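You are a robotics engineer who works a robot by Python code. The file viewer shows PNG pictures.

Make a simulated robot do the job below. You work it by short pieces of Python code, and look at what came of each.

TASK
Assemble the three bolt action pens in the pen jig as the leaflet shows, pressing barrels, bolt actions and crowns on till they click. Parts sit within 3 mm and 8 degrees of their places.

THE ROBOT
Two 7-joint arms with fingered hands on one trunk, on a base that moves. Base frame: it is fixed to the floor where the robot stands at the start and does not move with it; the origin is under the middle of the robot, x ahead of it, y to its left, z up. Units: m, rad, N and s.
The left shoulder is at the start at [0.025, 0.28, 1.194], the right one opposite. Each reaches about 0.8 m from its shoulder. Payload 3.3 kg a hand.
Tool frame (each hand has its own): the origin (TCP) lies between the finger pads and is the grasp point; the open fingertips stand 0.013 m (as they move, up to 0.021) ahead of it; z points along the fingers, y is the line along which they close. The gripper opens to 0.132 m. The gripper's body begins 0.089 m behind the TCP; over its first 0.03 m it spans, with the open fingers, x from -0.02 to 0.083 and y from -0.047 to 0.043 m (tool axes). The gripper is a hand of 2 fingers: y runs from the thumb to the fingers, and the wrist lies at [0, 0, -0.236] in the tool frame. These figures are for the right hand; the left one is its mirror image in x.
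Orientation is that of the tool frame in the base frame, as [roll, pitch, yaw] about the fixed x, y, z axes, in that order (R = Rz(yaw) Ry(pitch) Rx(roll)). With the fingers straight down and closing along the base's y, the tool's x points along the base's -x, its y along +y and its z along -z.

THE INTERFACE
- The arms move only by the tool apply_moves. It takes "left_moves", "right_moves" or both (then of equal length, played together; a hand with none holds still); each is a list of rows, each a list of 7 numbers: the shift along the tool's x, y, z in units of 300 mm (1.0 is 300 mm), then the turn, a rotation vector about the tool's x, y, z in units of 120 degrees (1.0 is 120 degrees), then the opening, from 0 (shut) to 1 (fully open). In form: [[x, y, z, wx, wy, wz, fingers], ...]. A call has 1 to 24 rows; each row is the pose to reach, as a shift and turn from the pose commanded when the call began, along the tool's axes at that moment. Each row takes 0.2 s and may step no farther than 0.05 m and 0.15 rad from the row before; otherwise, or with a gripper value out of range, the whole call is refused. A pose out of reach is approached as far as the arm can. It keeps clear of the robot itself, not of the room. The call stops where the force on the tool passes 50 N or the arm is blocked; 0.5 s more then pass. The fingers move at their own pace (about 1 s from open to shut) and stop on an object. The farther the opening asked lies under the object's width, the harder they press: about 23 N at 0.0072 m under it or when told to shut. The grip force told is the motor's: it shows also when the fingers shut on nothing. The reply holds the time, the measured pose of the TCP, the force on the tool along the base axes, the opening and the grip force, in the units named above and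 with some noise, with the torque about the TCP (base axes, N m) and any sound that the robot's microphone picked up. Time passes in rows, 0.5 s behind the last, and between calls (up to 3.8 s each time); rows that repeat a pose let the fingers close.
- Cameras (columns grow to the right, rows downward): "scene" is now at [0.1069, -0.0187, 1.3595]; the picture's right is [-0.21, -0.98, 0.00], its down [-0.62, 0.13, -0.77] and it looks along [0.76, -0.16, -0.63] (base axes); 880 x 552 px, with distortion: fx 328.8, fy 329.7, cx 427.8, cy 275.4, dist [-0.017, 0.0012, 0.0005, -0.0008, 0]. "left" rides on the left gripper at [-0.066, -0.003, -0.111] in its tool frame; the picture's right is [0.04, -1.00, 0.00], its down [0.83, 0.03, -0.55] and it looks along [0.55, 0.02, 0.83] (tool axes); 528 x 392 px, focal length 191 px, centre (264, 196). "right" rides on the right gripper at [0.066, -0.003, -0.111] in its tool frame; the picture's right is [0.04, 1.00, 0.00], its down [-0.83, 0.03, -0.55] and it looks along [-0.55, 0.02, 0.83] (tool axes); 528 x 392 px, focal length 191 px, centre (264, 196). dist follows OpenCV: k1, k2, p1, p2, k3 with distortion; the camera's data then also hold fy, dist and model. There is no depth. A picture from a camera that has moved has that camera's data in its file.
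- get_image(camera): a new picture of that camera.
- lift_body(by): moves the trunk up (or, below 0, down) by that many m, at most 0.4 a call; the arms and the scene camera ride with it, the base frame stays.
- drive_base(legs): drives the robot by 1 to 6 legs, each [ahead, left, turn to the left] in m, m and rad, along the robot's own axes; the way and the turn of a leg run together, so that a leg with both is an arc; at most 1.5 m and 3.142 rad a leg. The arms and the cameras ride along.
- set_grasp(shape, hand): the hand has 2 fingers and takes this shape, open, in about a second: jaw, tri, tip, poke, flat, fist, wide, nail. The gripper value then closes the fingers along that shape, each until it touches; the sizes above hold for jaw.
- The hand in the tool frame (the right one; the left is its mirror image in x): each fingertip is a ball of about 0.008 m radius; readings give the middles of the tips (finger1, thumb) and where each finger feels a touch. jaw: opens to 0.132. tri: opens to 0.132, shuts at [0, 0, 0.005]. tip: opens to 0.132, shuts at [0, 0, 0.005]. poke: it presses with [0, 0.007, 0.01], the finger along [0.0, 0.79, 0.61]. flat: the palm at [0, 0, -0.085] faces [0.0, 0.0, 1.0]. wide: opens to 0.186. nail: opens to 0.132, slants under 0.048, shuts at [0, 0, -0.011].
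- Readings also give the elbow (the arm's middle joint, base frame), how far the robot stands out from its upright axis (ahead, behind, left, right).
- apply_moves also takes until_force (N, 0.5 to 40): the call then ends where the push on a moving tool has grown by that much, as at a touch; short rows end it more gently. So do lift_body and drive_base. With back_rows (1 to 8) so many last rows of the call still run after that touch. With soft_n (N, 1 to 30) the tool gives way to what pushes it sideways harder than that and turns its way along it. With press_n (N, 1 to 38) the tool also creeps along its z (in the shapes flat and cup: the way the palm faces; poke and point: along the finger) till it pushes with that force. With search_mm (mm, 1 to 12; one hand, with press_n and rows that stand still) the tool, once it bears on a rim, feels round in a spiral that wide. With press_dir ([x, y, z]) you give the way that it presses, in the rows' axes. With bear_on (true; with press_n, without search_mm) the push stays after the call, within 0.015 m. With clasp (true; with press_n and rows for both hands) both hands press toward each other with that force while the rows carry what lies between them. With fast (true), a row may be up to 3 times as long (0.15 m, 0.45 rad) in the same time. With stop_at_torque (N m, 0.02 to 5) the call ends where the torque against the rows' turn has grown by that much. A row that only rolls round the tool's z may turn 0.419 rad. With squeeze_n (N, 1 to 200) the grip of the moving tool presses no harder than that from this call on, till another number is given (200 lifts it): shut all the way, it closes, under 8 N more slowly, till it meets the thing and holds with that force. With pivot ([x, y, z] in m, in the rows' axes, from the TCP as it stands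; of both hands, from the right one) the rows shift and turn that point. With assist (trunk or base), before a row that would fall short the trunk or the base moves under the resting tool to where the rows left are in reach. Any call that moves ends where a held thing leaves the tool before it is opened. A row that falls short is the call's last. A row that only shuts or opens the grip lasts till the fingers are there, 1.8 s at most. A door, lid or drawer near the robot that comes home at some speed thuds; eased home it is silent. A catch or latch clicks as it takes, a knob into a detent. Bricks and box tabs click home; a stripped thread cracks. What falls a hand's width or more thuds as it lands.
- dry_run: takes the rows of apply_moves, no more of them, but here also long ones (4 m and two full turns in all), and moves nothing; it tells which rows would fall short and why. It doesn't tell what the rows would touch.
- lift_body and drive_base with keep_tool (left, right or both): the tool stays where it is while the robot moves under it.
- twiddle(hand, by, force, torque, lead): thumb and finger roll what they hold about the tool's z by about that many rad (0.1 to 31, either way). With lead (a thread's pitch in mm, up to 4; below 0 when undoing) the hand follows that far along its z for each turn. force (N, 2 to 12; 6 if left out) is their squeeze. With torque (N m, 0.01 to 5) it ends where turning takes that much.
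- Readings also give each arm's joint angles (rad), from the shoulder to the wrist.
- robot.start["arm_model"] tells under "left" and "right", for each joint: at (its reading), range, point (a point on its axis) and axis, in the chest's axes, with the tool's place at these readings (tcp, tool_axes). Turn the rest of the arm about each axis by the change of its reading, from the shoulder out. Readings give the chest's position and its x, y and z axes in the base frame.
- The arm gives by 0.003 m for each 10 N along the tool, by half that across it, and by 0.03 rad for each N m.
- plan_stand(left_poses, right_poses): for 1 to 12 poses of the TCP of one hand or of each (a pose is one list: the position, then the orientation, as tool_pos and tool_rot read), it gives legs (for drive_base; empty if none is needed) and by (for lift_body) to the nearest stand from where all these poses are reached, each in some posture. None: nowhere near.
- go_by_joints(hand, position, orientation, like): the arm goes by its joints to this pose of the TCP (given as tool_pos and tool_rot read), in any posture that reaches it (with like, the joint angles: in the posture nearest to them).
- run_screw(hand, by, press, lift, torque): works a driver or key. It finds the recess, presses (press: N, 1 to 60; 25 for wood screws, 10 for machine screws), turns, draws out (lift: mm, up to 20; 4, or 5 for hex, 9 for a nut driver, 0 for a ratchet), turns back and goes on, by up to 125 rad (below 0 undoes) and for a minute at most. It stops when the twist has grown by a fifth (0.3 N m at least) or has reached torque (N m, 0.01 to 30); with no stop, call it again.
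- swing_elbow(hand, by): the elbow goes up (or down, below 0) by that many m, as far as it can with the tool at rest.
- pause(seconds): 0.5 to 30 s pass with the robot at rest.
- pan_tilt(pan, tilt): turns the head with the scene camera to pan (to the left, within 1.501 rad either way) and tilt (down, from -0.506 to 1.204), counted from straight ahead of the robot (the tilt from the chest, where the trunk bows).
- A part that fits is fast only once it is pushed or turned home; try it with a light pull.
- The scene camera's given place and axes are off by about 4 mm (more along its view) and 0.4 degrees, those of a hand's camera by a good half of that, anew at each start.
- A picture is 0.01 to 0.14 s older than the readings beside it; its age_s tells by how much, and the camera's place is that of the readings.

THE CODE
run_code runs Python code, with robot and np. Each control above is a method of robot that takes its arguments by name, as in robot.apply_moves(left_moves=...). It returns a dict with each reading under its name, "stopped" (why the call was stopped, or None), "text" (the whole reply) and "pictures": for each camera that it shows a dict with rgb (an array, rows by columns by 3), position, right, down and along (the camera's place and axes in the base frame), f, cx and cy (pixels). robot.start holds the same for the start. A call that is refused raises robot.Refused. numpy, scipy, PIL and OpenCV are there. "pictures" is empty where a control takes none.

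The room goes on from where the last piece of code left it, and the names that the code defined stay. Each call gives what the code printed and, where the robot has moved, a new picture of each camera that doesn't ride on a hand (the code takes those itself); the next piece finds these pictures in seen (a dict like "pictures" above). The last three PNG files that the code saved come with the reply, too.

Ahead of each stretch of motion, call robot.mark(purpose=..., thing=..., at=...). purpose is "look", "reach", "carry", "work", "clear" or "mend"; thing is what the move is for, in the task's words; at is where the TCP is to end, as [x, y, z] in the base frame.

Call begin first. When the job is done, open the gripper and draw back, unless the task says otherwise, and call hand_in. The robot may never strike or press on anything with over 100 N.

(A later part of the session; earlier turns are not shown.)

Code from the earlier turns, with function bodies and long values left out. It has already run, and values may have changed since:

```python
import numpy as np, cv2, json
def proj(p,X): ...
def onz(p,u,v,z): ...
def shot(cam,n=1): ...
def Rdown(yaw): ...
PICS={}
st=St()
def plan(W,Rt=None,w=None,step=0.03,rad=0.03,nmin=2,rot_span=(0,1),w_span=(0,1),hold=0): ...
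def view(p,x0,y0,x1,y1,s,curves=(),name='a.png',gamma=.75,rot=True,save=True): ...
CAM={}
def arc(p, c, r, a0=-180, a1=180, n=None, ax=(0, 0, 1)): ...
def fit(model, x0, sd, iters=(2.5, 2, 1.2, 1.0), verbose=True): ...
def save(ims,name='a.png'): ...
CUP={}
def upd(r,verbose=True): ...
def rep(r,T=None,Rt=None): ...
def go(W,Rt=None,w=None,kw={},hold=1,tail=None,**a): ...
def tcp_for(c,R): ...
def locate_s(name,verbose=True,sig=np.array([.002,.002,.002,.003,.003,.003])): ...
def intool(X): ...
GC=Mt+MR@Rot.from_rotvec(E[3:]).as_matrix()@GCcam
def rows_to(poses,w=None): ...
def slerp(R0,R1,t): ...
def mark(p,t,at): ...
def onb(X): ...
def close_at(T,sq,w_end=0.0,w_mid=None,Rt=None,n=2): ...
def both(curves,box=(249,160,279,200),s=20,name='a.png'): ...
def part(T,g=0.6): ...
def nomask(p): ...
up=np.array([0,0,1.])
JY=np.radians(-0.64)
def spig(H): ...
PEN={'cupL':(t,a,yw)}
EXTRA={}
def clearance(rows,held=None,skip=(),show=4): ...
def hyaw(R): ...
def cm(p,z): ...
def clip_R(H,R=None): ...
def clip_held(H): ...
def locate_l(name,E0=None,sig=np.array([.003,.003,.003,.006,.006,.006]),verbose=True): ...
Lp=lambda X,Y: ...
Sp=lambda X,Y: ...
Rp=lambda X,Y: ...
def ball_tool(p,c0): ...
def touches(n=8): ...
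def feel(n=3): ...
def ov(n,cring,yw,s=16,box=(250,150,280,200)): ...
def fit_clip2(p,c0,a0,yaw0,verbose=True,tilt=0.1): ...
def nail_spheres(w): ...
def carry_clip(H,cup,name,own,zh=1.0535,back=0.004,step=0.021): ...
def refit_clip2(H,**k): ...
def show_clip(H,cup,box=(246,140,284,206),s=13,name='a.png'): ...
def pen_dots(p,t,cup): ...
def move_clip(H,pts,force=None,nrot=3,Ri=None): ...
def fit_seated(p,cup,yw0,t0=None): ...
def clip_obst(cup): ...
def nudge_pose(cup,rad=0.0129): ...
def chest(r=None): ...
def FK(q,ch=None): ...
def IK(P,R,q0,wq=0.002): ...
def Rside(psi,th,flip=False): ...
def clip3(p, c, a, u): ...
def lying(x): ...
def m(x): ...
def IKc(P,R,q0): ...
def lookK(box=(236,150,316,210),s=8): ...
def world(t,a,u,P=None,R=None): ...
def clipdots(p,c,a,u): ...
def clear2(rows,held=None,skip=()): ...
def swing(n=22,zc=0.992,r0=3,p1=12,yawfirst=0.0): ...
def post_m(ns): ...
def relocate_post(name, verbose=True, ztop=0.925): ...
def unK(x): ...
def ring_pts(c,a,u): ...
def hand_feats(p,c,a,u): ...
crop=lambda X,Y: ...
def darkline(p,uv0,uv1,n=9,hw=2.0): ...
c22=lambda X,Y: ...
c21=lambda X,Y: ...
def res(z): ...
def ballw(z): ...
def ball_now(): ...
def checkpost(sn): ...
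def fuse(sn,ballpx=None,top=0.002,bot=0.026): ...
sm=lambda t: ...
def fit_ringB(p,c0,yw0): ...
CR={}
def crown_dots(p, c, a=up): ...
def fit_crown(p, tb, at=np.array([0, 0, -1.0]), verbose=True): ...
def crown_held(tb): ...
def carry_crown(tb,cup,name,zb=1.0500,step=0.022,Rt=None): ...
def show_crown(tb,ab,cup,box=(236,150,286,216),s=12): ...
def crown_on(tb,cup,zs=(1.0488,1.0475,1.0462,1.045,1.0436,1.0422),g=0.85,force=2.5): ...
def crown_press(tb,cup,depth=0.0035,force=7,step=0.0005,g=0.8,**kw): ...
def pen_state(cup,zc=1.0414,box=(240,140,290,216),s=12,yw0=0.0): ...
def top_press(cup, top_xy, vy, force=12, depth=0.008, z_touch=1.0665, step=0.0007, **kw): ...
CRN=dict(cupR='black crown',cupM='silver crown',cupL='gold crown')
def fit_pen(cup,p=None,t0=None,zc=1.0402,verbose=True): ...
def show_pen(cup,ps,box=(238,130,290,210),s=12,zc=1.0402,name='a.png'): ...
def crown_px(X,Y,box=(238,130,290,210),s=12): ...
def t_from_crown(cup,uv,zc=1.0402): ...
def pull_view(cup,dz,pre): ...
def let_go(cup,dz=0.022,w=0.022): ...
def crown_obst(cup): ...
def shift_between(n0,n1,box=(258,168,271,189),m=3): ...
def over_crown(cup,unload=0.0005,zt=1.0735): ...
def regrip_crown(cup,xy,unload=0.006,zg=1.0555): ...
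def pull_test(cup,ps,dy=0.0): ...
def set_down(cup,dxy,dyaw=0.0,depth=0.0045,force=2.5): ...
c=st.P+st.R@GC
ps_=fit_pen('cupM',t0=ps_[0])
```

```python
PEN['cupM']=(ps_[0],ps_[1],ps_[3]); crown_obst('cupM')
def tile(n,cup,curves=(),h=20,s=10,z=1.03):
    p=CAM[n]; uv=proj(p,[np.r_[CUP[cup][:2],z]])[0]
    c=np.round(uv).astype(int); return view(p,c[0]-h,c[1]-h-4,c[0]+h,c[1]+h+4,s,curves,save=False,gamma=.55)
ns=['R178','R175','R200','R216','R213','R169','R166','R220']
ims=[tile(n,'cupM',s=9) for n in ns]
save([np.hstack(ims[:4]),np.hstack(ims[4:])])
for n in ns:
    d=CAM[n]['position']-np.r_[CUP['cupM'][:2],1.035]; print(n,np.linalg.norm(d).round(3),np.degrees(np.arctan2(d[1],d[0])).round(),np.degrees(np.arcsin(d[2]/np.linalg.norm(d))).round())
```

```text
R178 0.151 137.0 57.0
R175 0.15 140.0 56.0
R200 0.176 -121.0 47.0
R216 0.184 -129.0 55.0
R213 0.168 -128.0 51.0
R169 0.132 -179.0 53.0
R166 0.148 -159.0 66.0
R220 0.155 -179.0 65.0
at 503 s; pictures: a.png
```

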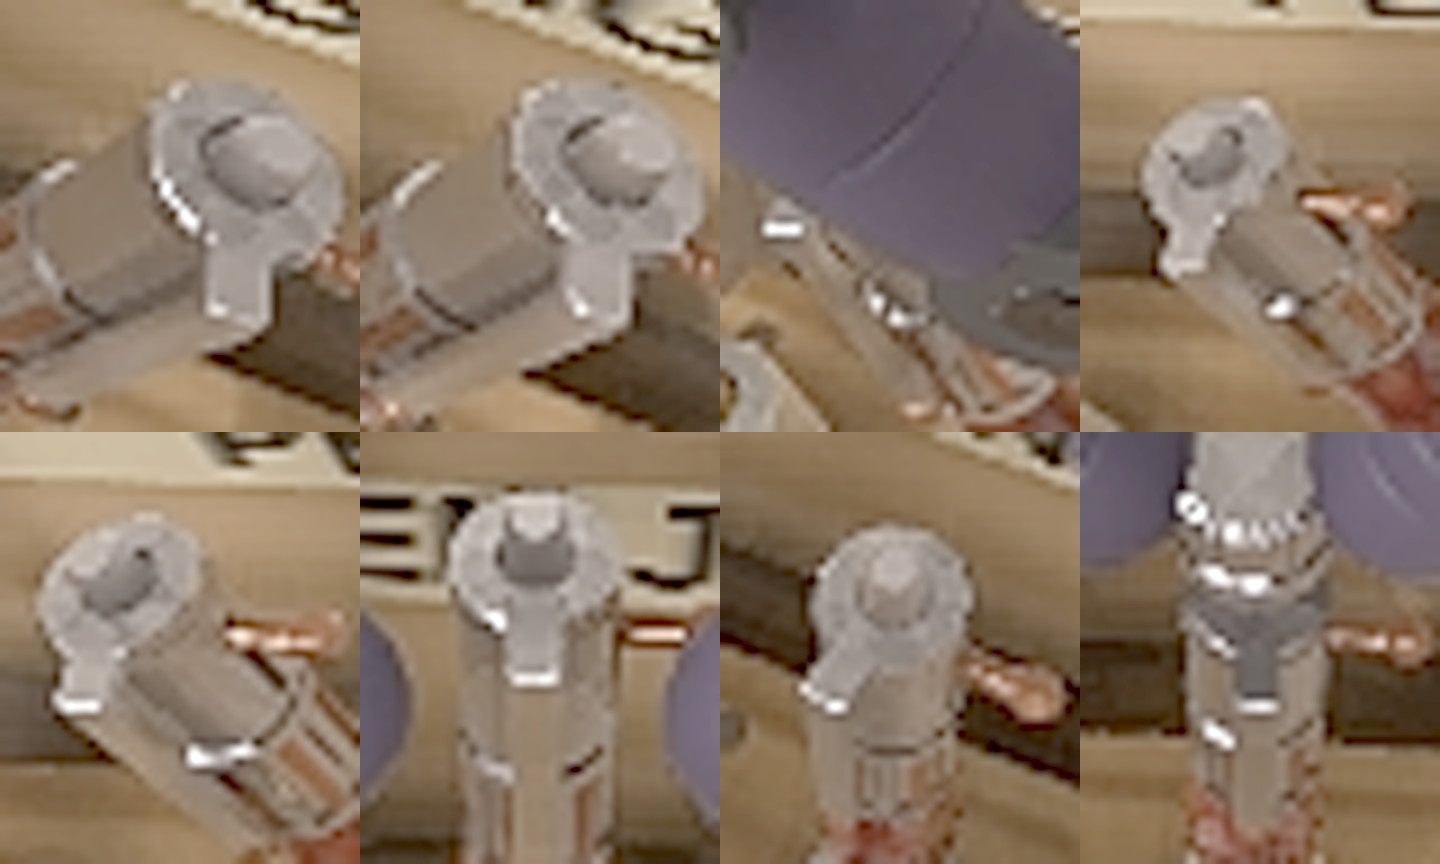

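```python
cG_=np.r_[onb(CR['crG'][:3])[:2],0.901]; RC=Rdown(np.radians(4)); TC=tcp_for(cG_,RC)
T=TC+[0,0,0.0016]; d=T[:2]-st.P[:2]; d/=np.linalg.norm(d)
W=[np.r_[st.P[:2]+[-0.04,0.015],1.079],np.r_[T[:2],0.97],T]
a=dict(hold=2,rad=0.03,step=0.024,rot_span=(0.1,0.7))
rows,_=plan(W,RC,0.024,**a); print(len(rows)); assert clearance(rows)>0.004
tx=robot.dry_run(right_moves=rows)['text']; assert tx.startswith('every'),tx
mark('reach','gold crown',TC); r=go(W,RC,0.024,**a)
print(intool(cG_)*1000)
both(crown_dots(st.p,np.r_[cG_[:2],0.8907]),box=(236,160,292,204),s=12)
```

```text
20
clearance mm [('cupMcrown', np.float64(15.2), 0), ('cupM', np.float64(23.0), 0), ('cupMtop', np.float64(23.4), 0), ('cupMclip', np.float64(27.1), 2)]
R230 t=507.8 lm=14 P=[558.75  10.35 906.27] err=[-1.03  1.35 -1.34] rerr=[-3.6 -5.2 -1.1]
   read-vis=[ 0.4 -1.8 -1.6] F=[0.1, 0.8, 0.2] w=0.0231 g=0.0 tips=[[-0.0009, 0.0195, 0.0054], [0.0001, -0.0202, 0.0049]]
   right_mean force [0.1, -0.12, 0.0]
[-0.8226 -1.7629  5.2784]
at 508 s; pictures: scene, a.png
```

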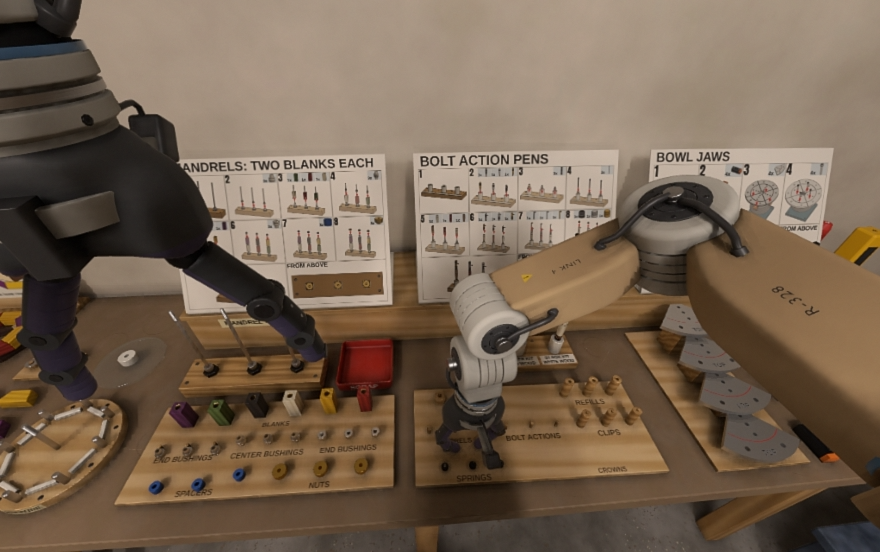

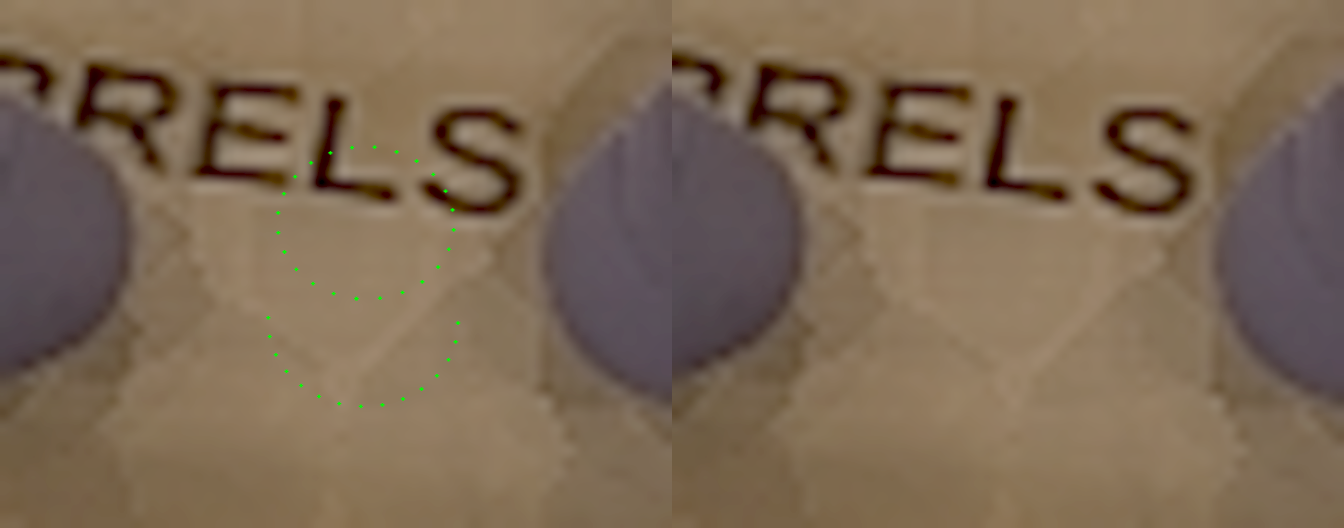

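```python
print(st.r['text'][-900:])
view(st.p,0,0,528,392,2.6,name='b.png',gamma=.6)
PICS['S28']=shot('scene',6)
save([view(CAM['S27'],400,370,680,500,5,rot=False,save=False,gamma=.6),view(PICS['S28'],400,370,680,500,5,rot=False,save=False,gamma=.6)],'a.png')
```

```text
42]]
left_joint angles: [2.576, 0.197, -1.623, 1.803, -1.468, 0.986, -1.508]
left_elbow: [0.351, 0.4301, 1.5539]
right_tool_pos: [0.5591, 0.0085, 0.9047]
right_tool_rot: [-3.139, 0.003, -3.072]
right_wrist_force: [0.1, 0.8, 0.2]
right_mean force: [0.1, -0.12, 0.0]
right_torque: [0.0, -0.02, 0.02]
right_width: 0.0231
right_gripper_force: 0.0
right_shape: jaw
right_fingertips: [[-0.0009, 0.0195, 0.0054], [0.0001, -0.0202, 0.0049]]
right_joint angles: [1.606, 0.19, -2.053, 1.798, -1.101, -0.082, 1.642]
right_elbow: [0.5642, -0.1693, 1.3047]
right joints allow a turn about the tool's z of: [1.396, -4.712]
trunk travel left (down, up): [-0.594, 0.167]
robot x, y, heading: [0.2093, 0.1007, 0.127]
stands out: [0.379, 0.294, 0.358, 0.371]
chest position: [0.2182, 0.1001, 1.311]
chest axes: [[0.9915, 0.1301, -0.009], [-0.1301, 0.9915, 0.0001], [0.009, 0.0011, 1.0]]
head pan, tilt: [-0.211, 0.682]
at 508 s; pictures: b.png, a.png
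```

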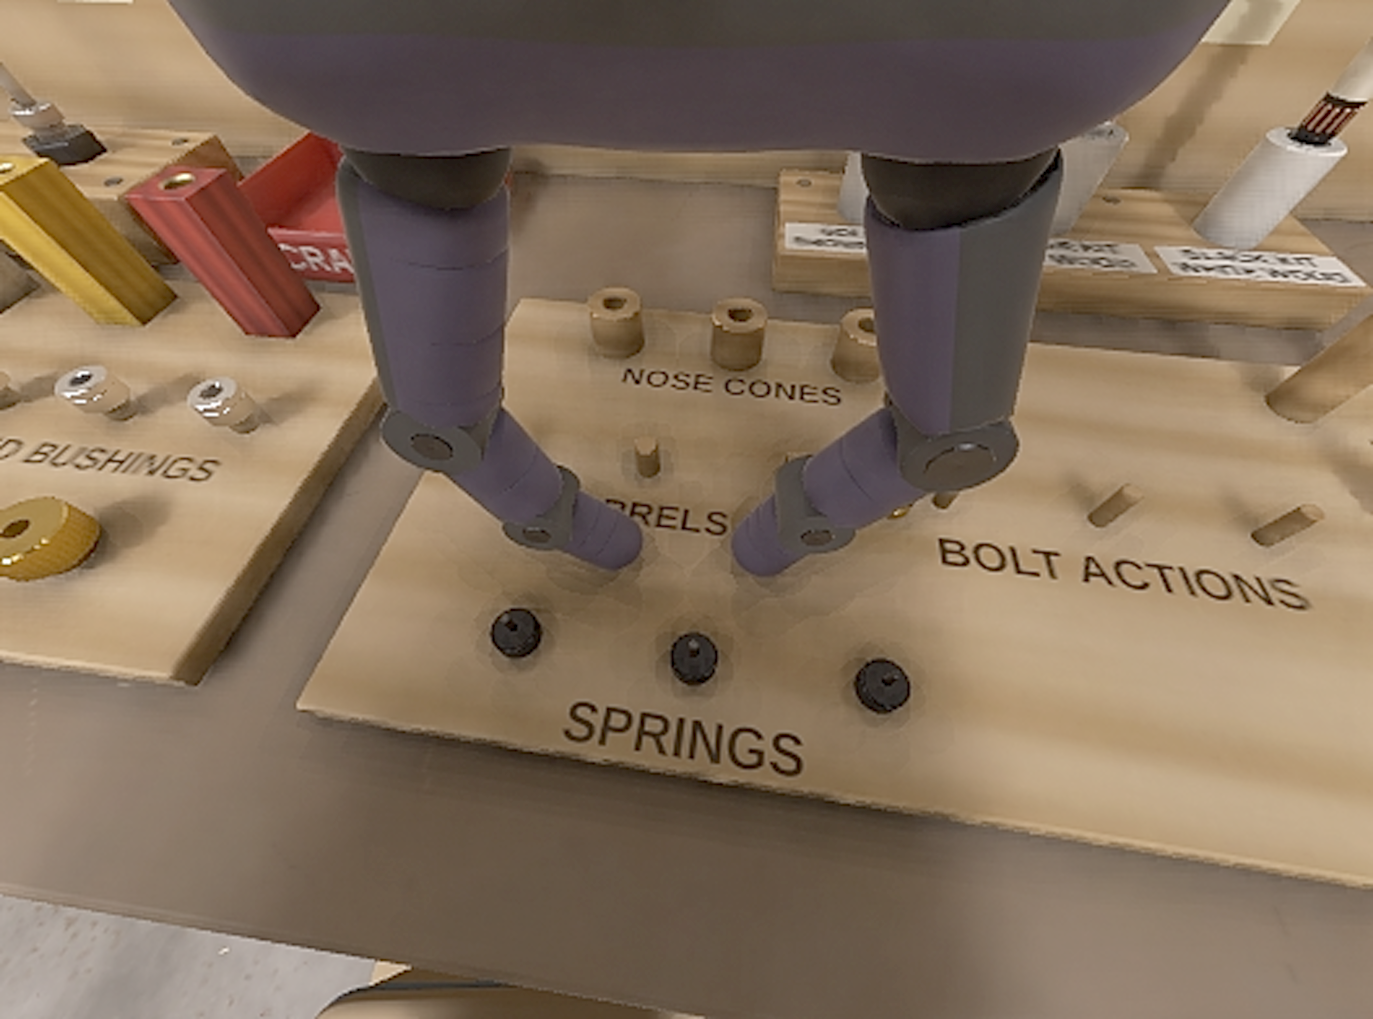

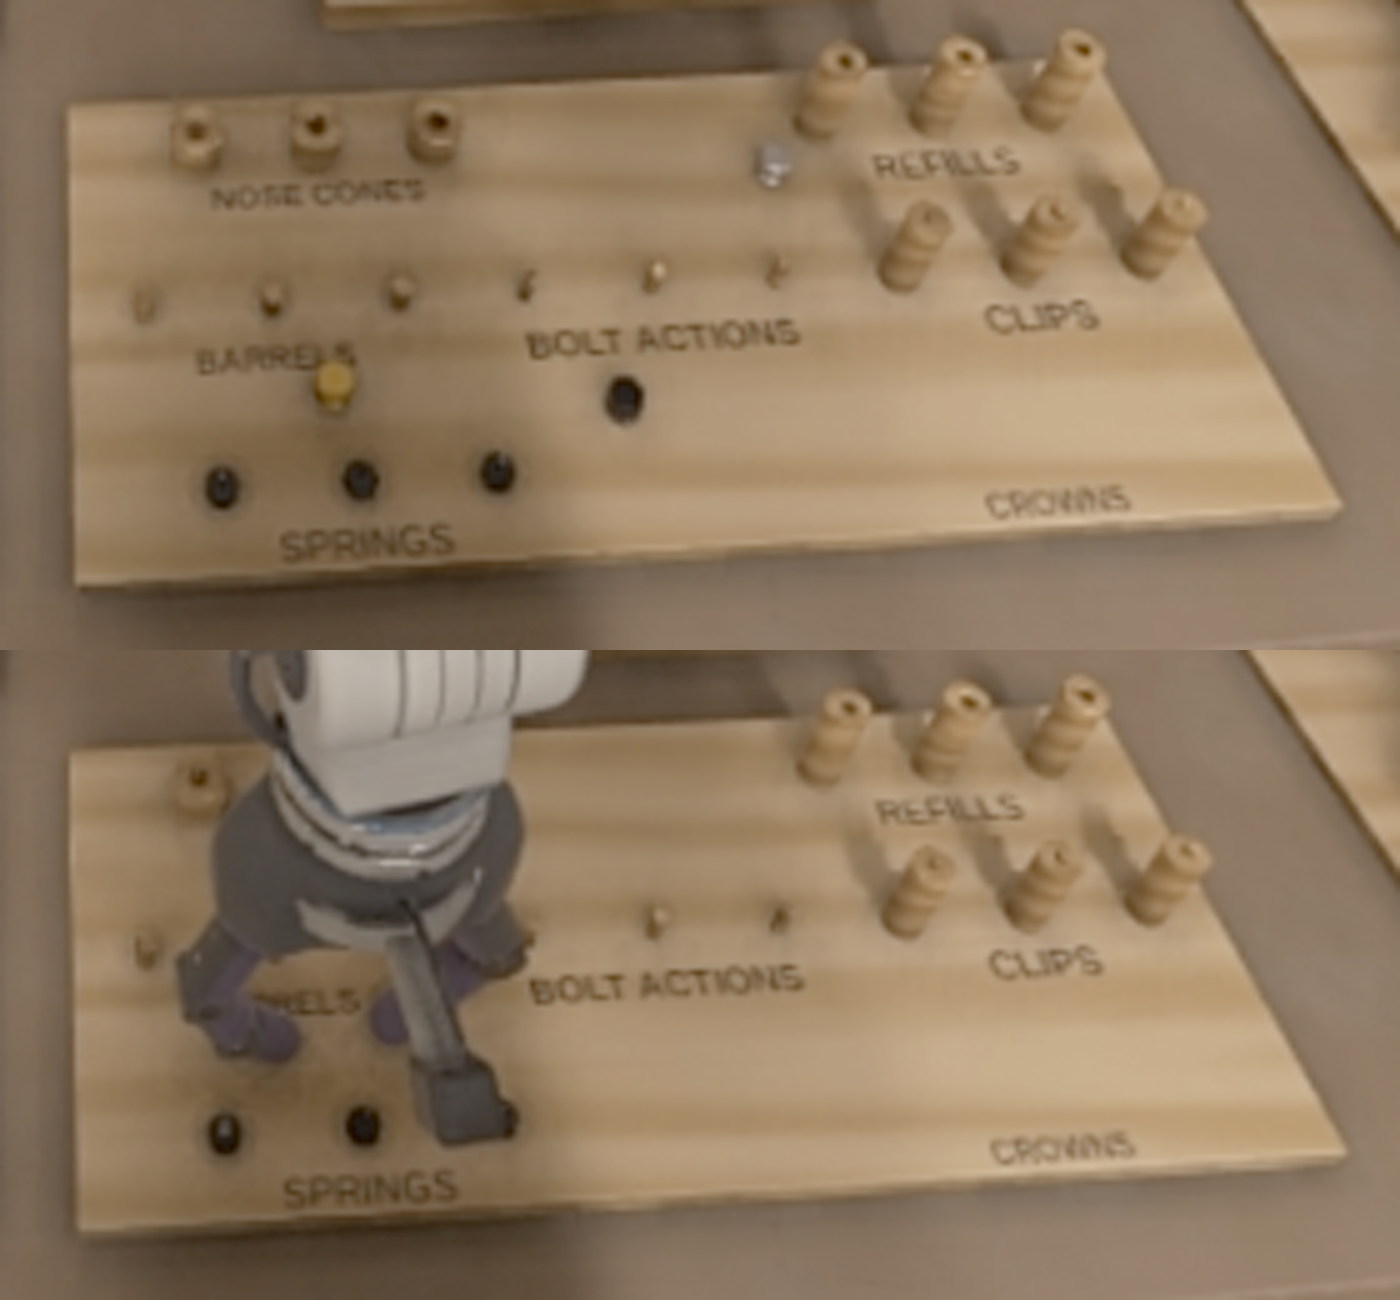

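```python
u_,v_=528-897/2.6-.5,392-512/2.6-.5
Xg=onz(st.p,u_,v_,0.893); print(Xg*1000)
T=np.r_[Xg[:2]+[0.002,0.0],0.955]
W=[st.P+[0,0,0.03],T]
mark('mend','gold crown',np.r_[Xg[:2],0.906]); r=go(W,RC,0.03,hold=1,rad=0.015,step=0.015)
uv=proj(st.p,[Xg])[0].astype(int)
view(st.p,uv[0]-35,uv[1]-28,uv[0]+35,uv[1]+28,16,name='a.png',gamma=.6)
PICS['S29']=shot('scene',8); s_=locate_s('S29'); uv=proj(s_,[Xg])[0].astype(int); view(s_,uv[0]-25,uv[1]-20,uv[0]+25,uv[1]+20,16,name='b.png',gamma=.6,rot=False)
```

```text
[580.871  -50.7653 893.    ]
R231 landmarks 15 rms px 0.16 d [ 1.31 -0.35 -0.52 -1.21 -0.78  0.89]
R231 t=510.0 lm=15 P=[582.91 -51.86 955.22] err=[ 0.04 -1.1   0.22] rerr=[1.3 3.  0. ]
   read-vis=[-0.5 -1.6 -1.4] F=[1.1, 0.3, 0.5] w=0.0286 g=0.1 tips=[[0.0004, 0.0233, 0.0057], [0.0003, -0.0241, 0.0051]]
S29 18 rms 0.154 [-2.07  2.58  0.59  3.74  0.1  -1.08]
at 510 s; pictures: scene, a.png, b.png
```

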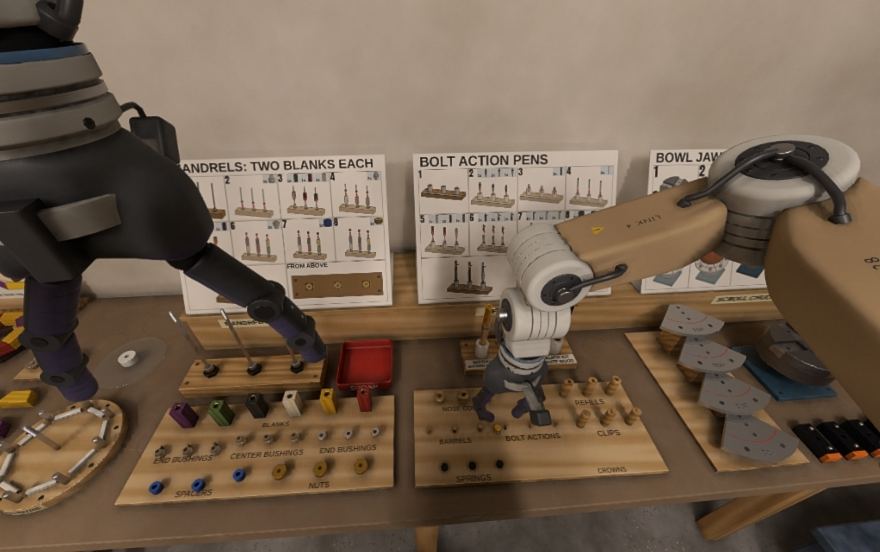

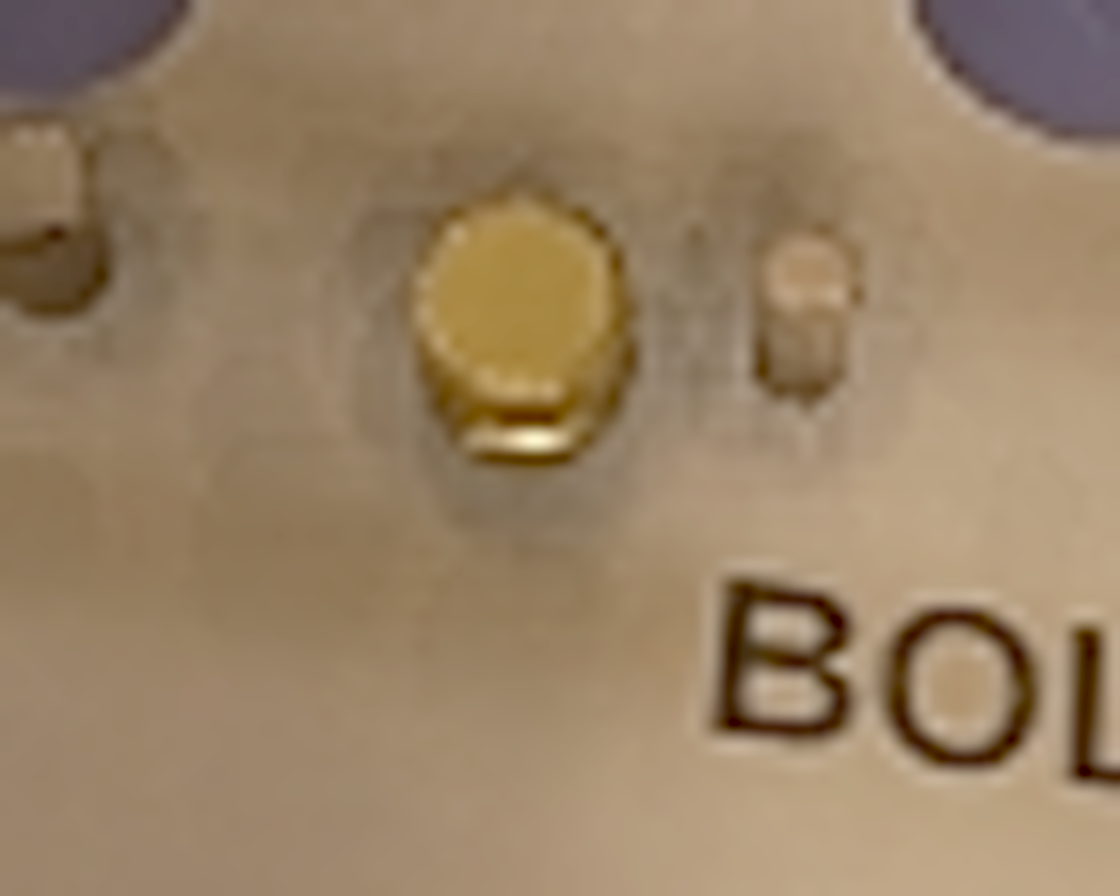

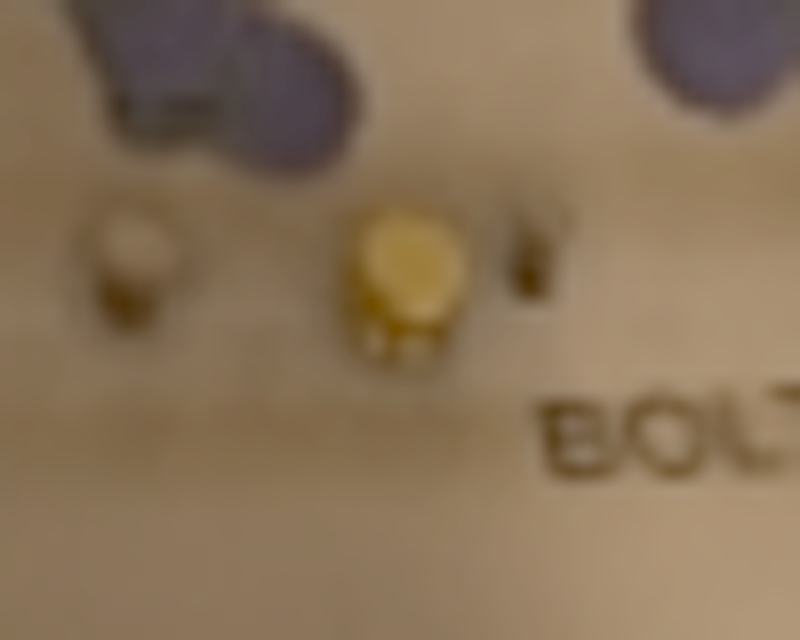

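```python
uv=proj(st.p,[Xg])[0].astype(int); px=lambda X,Y:(uv[0]+35-X/16-.5,uv[1]+28-Y/16-.5)
c0=onz(st.p,*px(517,292),0.9028); pin=onz(st.p,*px(808,272),0.9047); pin2=onz(st.p,*px(35,180),0.9047); q=nomask(st.p)
x=fit(lambda x:[(q,arc(q,np.r_[x,0.9028],0.0053,110,250,12)),(q,arc(q,np.r_[x,0.8907],0.0059,-70,70,12))],c0[:2],[.001,.001],iters=(1.5,1,1))
cG_=np.r_[x,0.901]; print(c0*1000,pin*1000,pin2*1000,np.degrees(np.arctan2(*(pin-cG_)[1::-1])),np.linalg.norm((pin-cG_)[:2]))
EXTRA['pinA']=(np.r_[pin[:2],0.89],np.r_[pin[:2],0.9025],0.0028); EXTRA['pinB']=(np.r_[pin2[:2],0.89],np.r_[pin2[:2],0.902],0.004)
RC=Rdown(np.radians(-55)); TC=tcp_for(cG_,RC); T=TC+[0,0,0.0014]
P0_,R0_=st.P.copy(),st.R.copy()
us=[0.03,0.08,0.14,0.21,0.29,0.37,0.45,0.53,0.62,0.72,0.83,0.93,1,1]; rows=[]
for i,u in enumerate(us):
    s=min(1,(i+1)/8); rows+=rows_to([(np.r_[P0_[:2]+(T[:2]-P0_[:2])*s,P0_[2]+(T[2]-P0_[2])*u],slerp(R0_,RC,s))],0.024)
assert clearance(rows)>0.002; tx=robot.dry_run(right_moves=rows)['text']; assert tx.startswith('every'),tx
mark('reach','gold crown',TC)
r=robot.apply_moves(right_moves=rows); st.w=0.024; upd(r); rep(r,T,RC)
print(intool(cG_)*1000)
both(crown_dots(st.p,np.r_[cG_[:2],0.8907]),box=(236,160,292,204),s=12)
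```

```text
fit [585.68 -48.98] sd [0.09 0.1 ] n 24 med|r| 0.1
[585.5715 -49.0223 902.8   ] [587.804  -65.3903 904.7   ] [588.5538 -20.6485 904.7   ] -82.62623086543518 0.016547073757906566
clearance mm [('pinA', np.float64(8.1), 12), ('pinB', np.float64(9.7), 12), ('noseK', np.float64(19.1), 12), ('noseG', np.float64(27.3), 12)]
R232 landmarks 6 rms px 0.226 d [ 0.26 -2.   -1.54 -2.07 -1.92 -0.67]
R232 t=512.9 lm=6 P=[586.95 -49.   907.  ] err=[ 0.92 -0.17 -0.4 ] rerr=[2.3 5.9 2. ]
   read-vis=[-0.5 -1.9 -1.3] F=[0.2, -0.2, -0.1] w=0.0231 g=0.1 tips=[[0.0004, 0.0196, 0.0055], [-0.0009, -0.0207, 0.0055]]
[ 0.7197 -1.0078  6.0088]
at 513 s; pictures: scene, a.png
```

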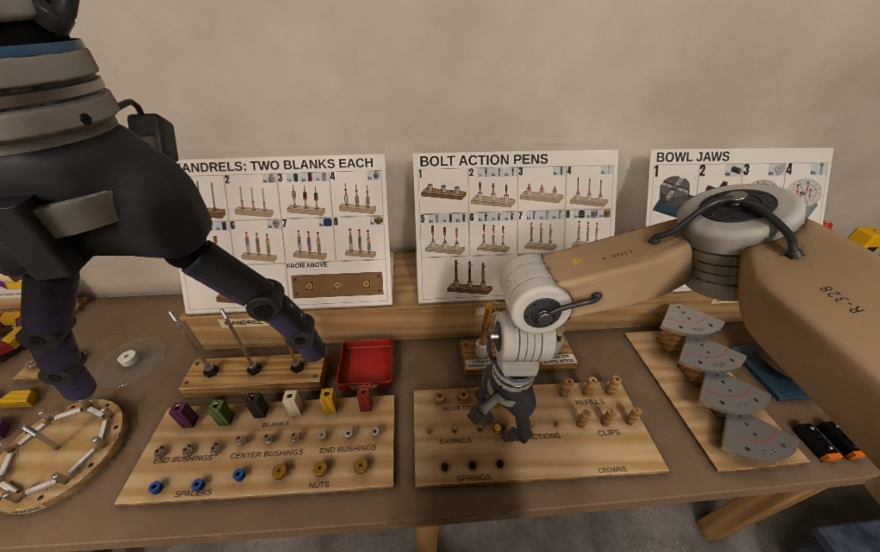

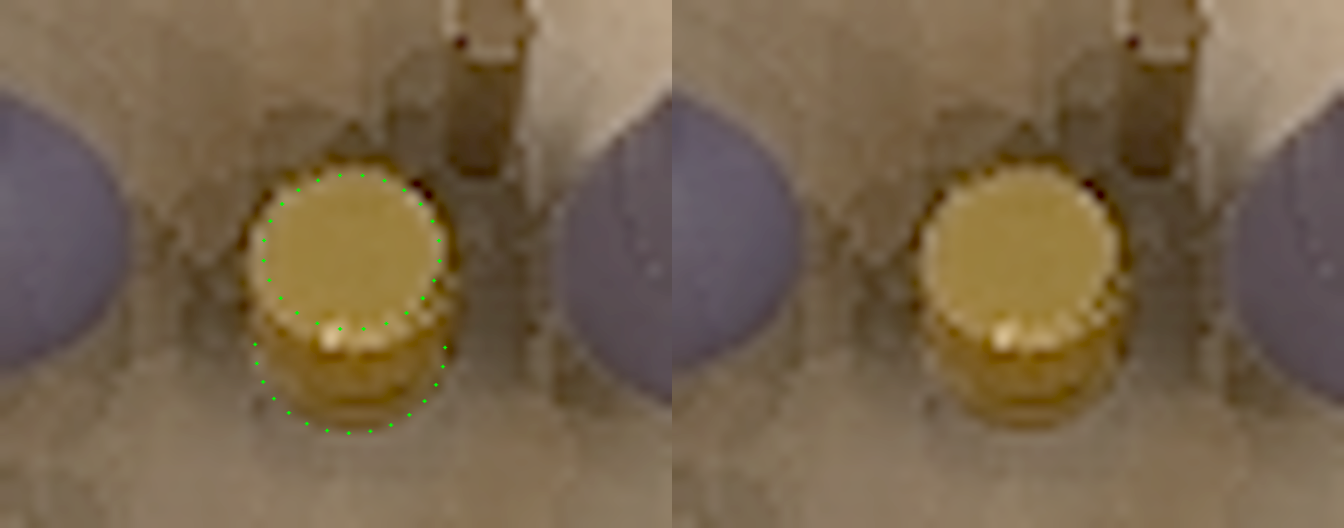

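```python
cG_=cG_+st.R@np.array([-0.0002,0,0]); TC=tcp_for(cG_,RC)
T=part(TC+[0,0,0.0002],0.8)
r=close_at(T,4,0.0,Rt=RC,n=2); print(r['stopped'])
tb0=intool(np.r_[cG_[:2],0.8907]); print(tb0*1000); n0=st.name
assert r['right_touch'][0] is not None and r['right_touch'][1] is not None and 0.005<r['right_width']<0.011
P0_=st.P.copy(); Rc=st.R.copy(); poses=[(P0_+[0,0,z],Rc) for z in (0.002,0.007,0.015,0.025)]
mark('carry','gold crown',tcp_for(np.r_[CUP['cupL'][:2],1.0505],Rc))
r=robot.apply_moves(right_moves=rows_to(poses,0.0)); upd(r); rep(r,poses[-1][0],Rc); print(r['stopped'])
print(shift_between(n0,st.name))
tb,ab=fit_crown(st.p,tb0)
both(crown_dots(st.p,st.P+st.R@tb,st.R@ab),box=(246,160,282,204),s=16)
```

```text
R233 landmarks 9 rms px 0.231 d [ 0.03 -1.16 -0.55 -0.82  0.37 -0.17]
R233 t=514.4 lm=9 P=[586.4  -48.46 906.18] err=[ 0.09  0.55 -0.02] rerr=[-6.7 -1.3  1.4]
   read-vis=[ 0.  -2.7 -1.1] F=[-0.3, -1.0, 0.7] w=0.0077 g=3.9 tips=[[-0.0009, 0.0129, 0.0046], [-0.0002, -0.012, 0.0049]]
   right_mean force [-0.07, -0.07, 0.1]
   right_touch [[0.0004, 0.0066, 0.0052], [-0.0001, -0.005, 0.0056]]
None
[-0.1213 -0.8444 15.4804]
R234 landmarks 9 rms px 0.19 d [ 1.54 -1.58 -1.47 -0.33  1.1   0.4 ]
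R234 t=515.6 lm=9 P=[585.5  -49.21 930.73] err=[-0.9  -0.76 -0.44] rerr=[ 0.2 -0.9  0.5]
   read-vis=[-0.8 -2.8 -1. ] F=[-0.3, -0.1, -0.2] w=0.0071 g=4.2 tips=[[-0.0009, 0.0129, 0.0046], [-0.0002, -0.012, 0.0049]]
   right_touch [[0.0, 0.0069, 0.0046], [-0.0002, -0.0052, 0.0053]]
None
(array([0.25, 2.25]), 0.4352346658706665)
crown bottom in tool [ 0.1   0.59 15.48] axis [-0.099 -0.008 -0.995]
at 516 s; pictures: scene, a.png
```

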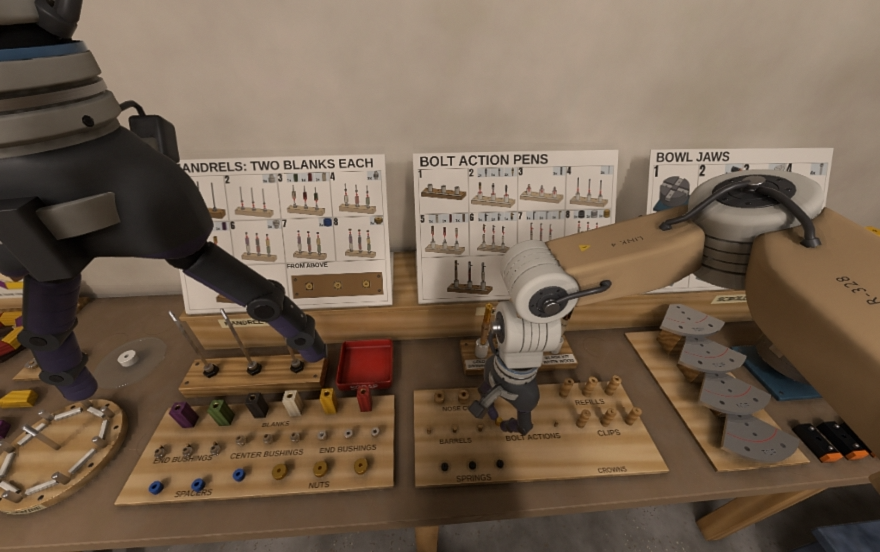

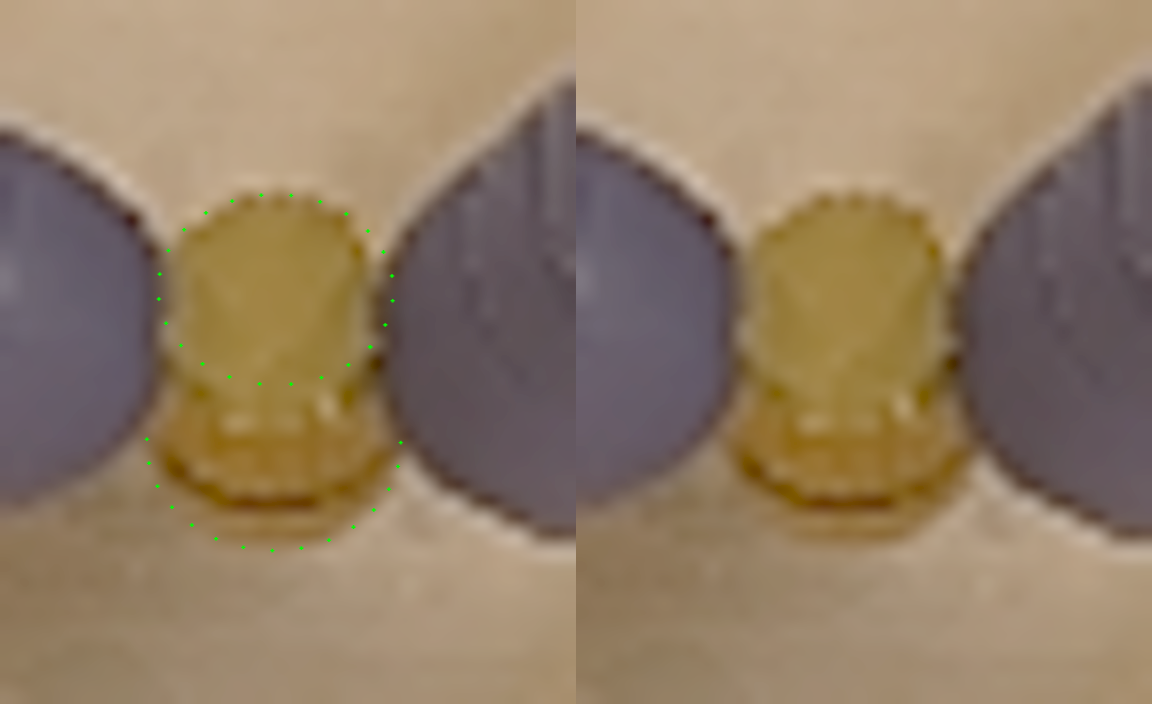

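```python
tb=np.array([-0.00025,0.00065,0.0155]); ab=np.array([-0.04,0,-1.])
EXTRA.pop('pinA'); EXTRA.pop('pinB')
r=carry_crown(tb,'cupL','gold crown',step=0.018,zb=1.0508)
show_crown(tb,ab,'cupL')
```

```text
20 rows
clearance mm [('cupL', np.float64(3.2), 17), ('cupLtop', np.float64(3.2), 17), ('cupLclip', np.float64(10.9), 17), ('cupLhandle', np.float64(13.7), 17)]
R235 t=520.3 lm=12 P=[ 749.48  -55.62 1067.29] err=[ 0.34 -0.73  0.99] rerr=[ 6.6 -2.5 -6.8]
   read-vis=[-1.4 -1.6 -2. ] F=[0.6, -0.5, 0.4] w=0.0071 g=3.7 tips=[[-0.0009, 0.0129, 0.0046], [-0.0002, -0.012, 0.0049]]
   right_mean force [-0.21, -0.14, -0.18]
   right_touch [[-0.0002, 0.0068, 0.0055], [-0.0004, -0.005, 0.0049]]
crown bottom - pin top [ 0.3843 -0.6338  6.0933]
at 520 s; pictures: scene, a.png
```

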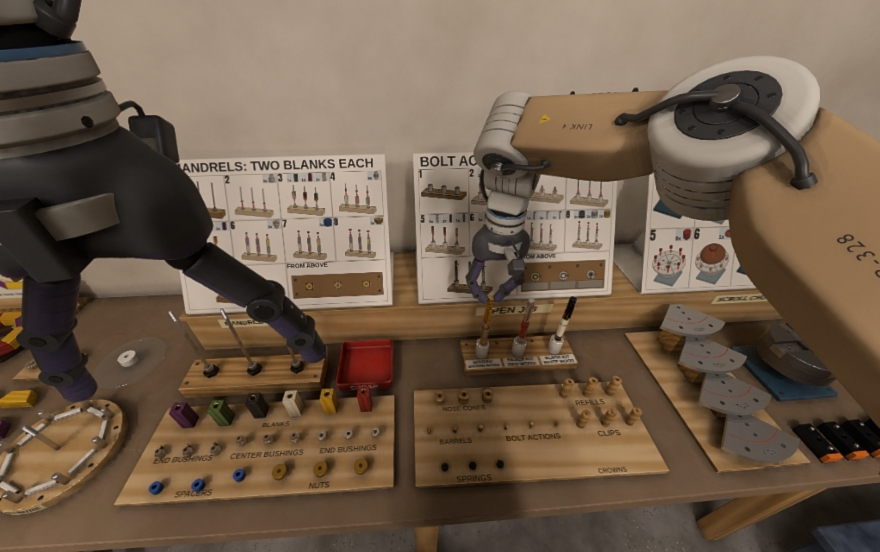

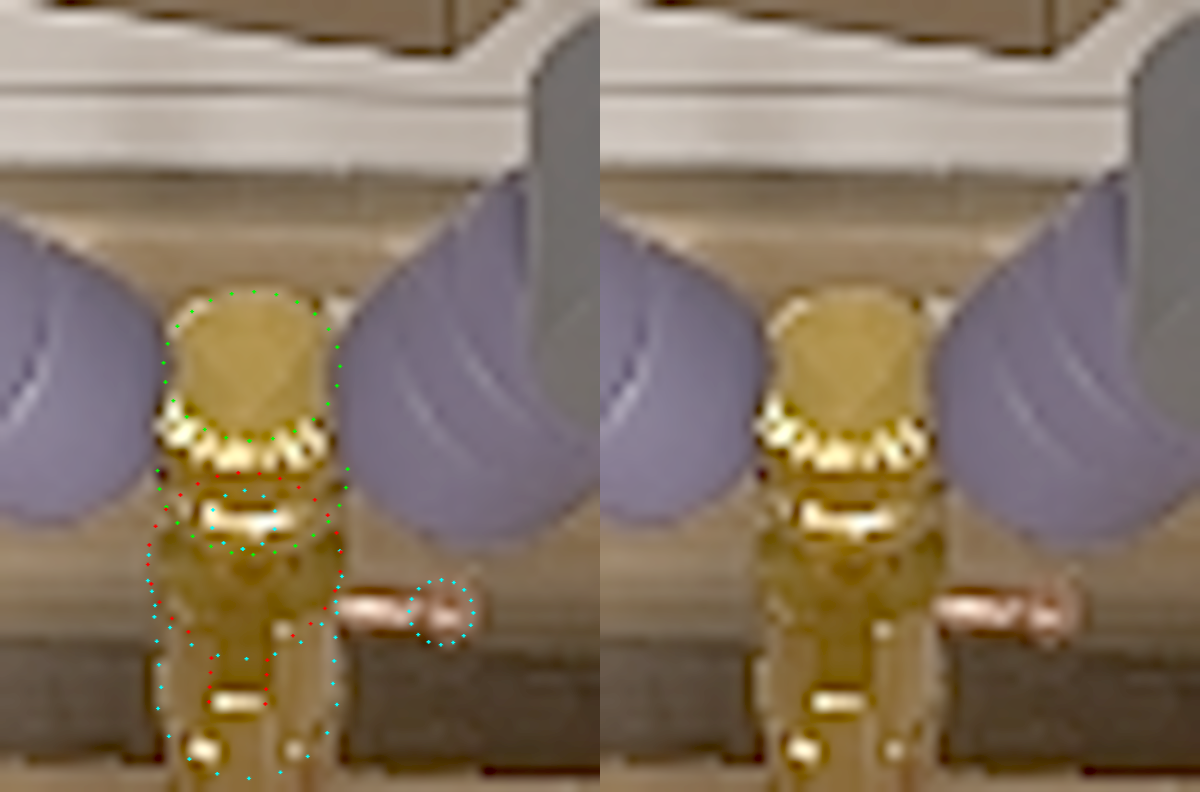

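```python
t,a,y_=PEN['cupL']; PEN['cupL']=(t+[0.0001,-0.00035,0],a,y_)
r=crown_on(tb,'cupL',zs=(1.0502,1.0485,1.0468,1.0452,1.0437,1.0424)); show_crown(tb,ab,'cupL')
```

```text
R236 t=521.9 lm=11 P=[ 749.37  -55.19 1058.68] err=[0.1  0.08 0.78] rerr=[-2.7 -0.2  0. ]
   read-vis=[-1.4 -1.7 -1.7] F=[-0.3, -0.2, -0.5] w=0.0071 g=4.1 tips=[[-0.0009, 0.0129, 0.0046], [-0.0002, -0.012, 0.0049]]
   right_touch [[-0.0001, 0.0077, 0.0046], [0.0001, -0.0045, 0.0046]]
crown bottom - pin top [ 0.1294  0.0019 -2.5239]
at 522 s; pictures: scene, a.png
```

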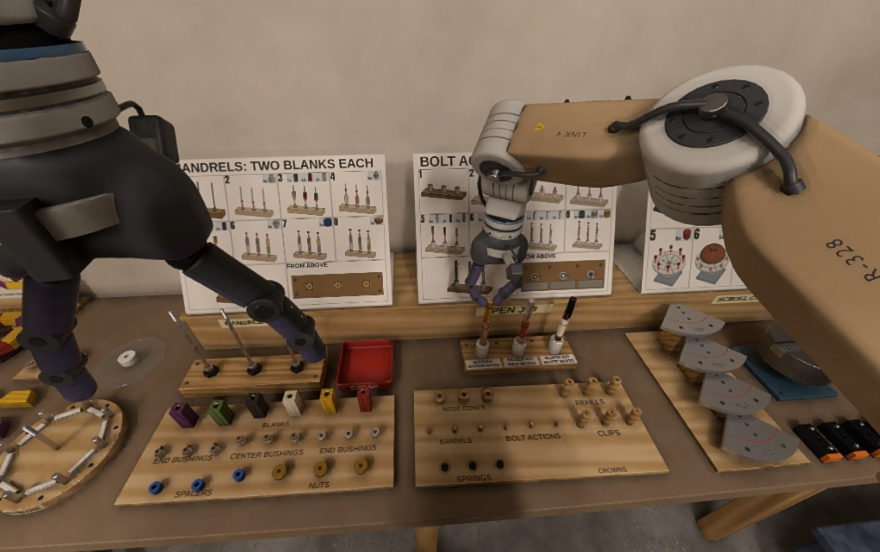

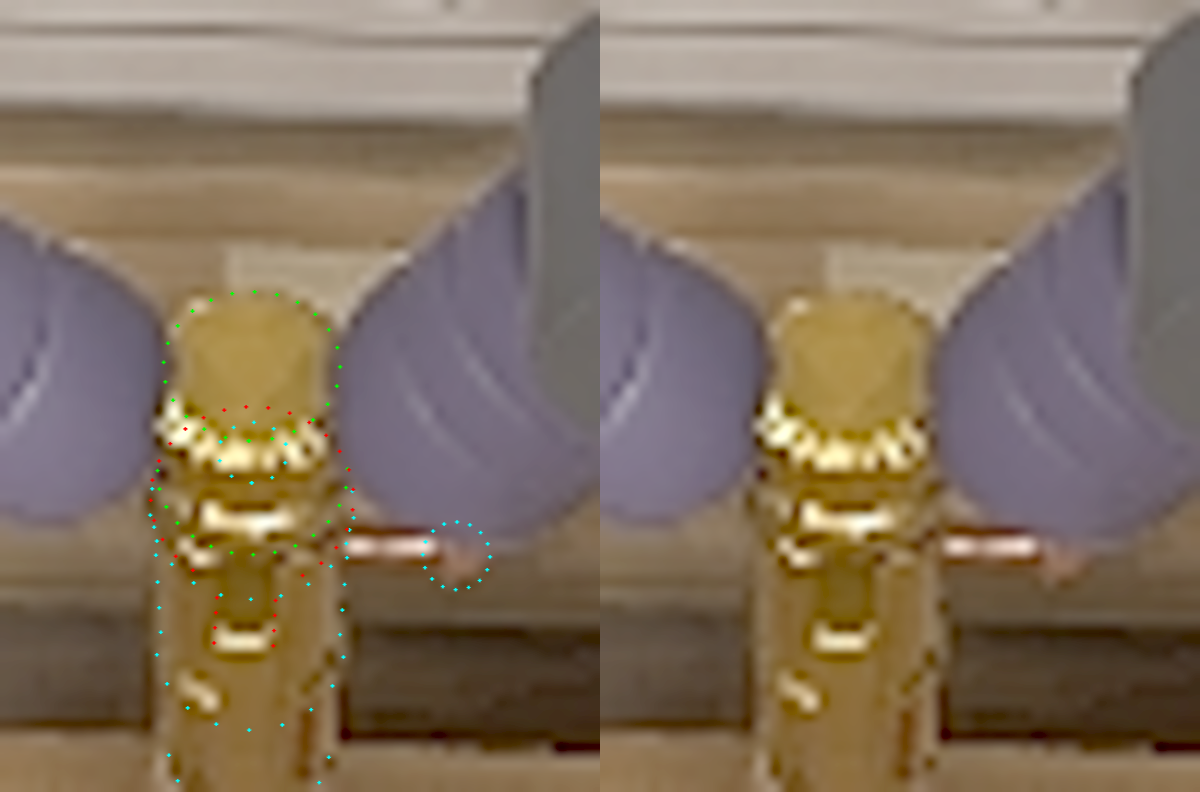

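```python
c0=st.P+st.R@tb; xy=CUP['cupL'][:2]+[-0.0001,0.0001]; Rt=Rdown(JY); poses=[]
for s,z in ((0.3,1.0425),(0.7,1.0423),(1,1.0421),(1,1.0415),(1,1.0409),(1,1.0403)):
    poses.append((np.r_[c0[:2]+(xy-c0[:2])*s,z]-Rt@tb,Rt))
mark('work','gold crown',poses[-1][0])
r=robot.apply_moves(right_moves=rows_to(poses),until_force=2.5); upd(r); rep(r,poses[-1][0],Rt)
print(((st.P+st.R@tb)[:2]-CUP['cupL'][:2])*1000,(st.P+st.R@tb)[2])
PEN['cupL']=(np.r_[CUP['cupL'][:2],1.0387],up,JY)
r=over_crown('cupL')
ps_=pen_state('cupL',zc=1.0418)
```

```text
R237 t=523.5 lm=12 P=[ 748.37  -54.5  1057.87] err=[ 1.04 -0.38  2.07] rerr=[-2.1  1.8 -0.8]
   read-vis=[-1.6 -1.8 -1.4] F=[1.1, -0.7, 2.4] w=0.0071 g=4.0 tips=[[-0.0009, 0.0129, 0.0046], [-0.0002, -0.012, 0.0049]]
   right_touch [[-0.0007, 0.0068, 0.0053], [-0.0004, -0.005, 0.005]]
   stopped in row 5 (right hand): the force on the tool changed by as much as was asked; the commanded pose now lies on the row's line, as far along as the tool got
[ 0.9149 -0.3166] 1.0423695132946724
R238 t=526.9 lm=14 P=[ 747.26  -53.58 1073.02] err=[-0.62 -0.01 -0.48] rerr=[6.7 0.9 0.1]
   read-vis=[-1.2 -1.4 -1.2] F=[0.9, 0.1, -0.3] w=0.0000 g=11.6 tips=[[-0.0001, 0.006, 0.0053], [0.0008, -0.0048, 0.0037]]
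   right_mean force [-0.04, 0.11, 0.06]
   heard: snap
cupL top off [0.86 0.27] clip yaw 1.5 handle yaw -6.8
at 527 s; pictures: scene, a.png
```

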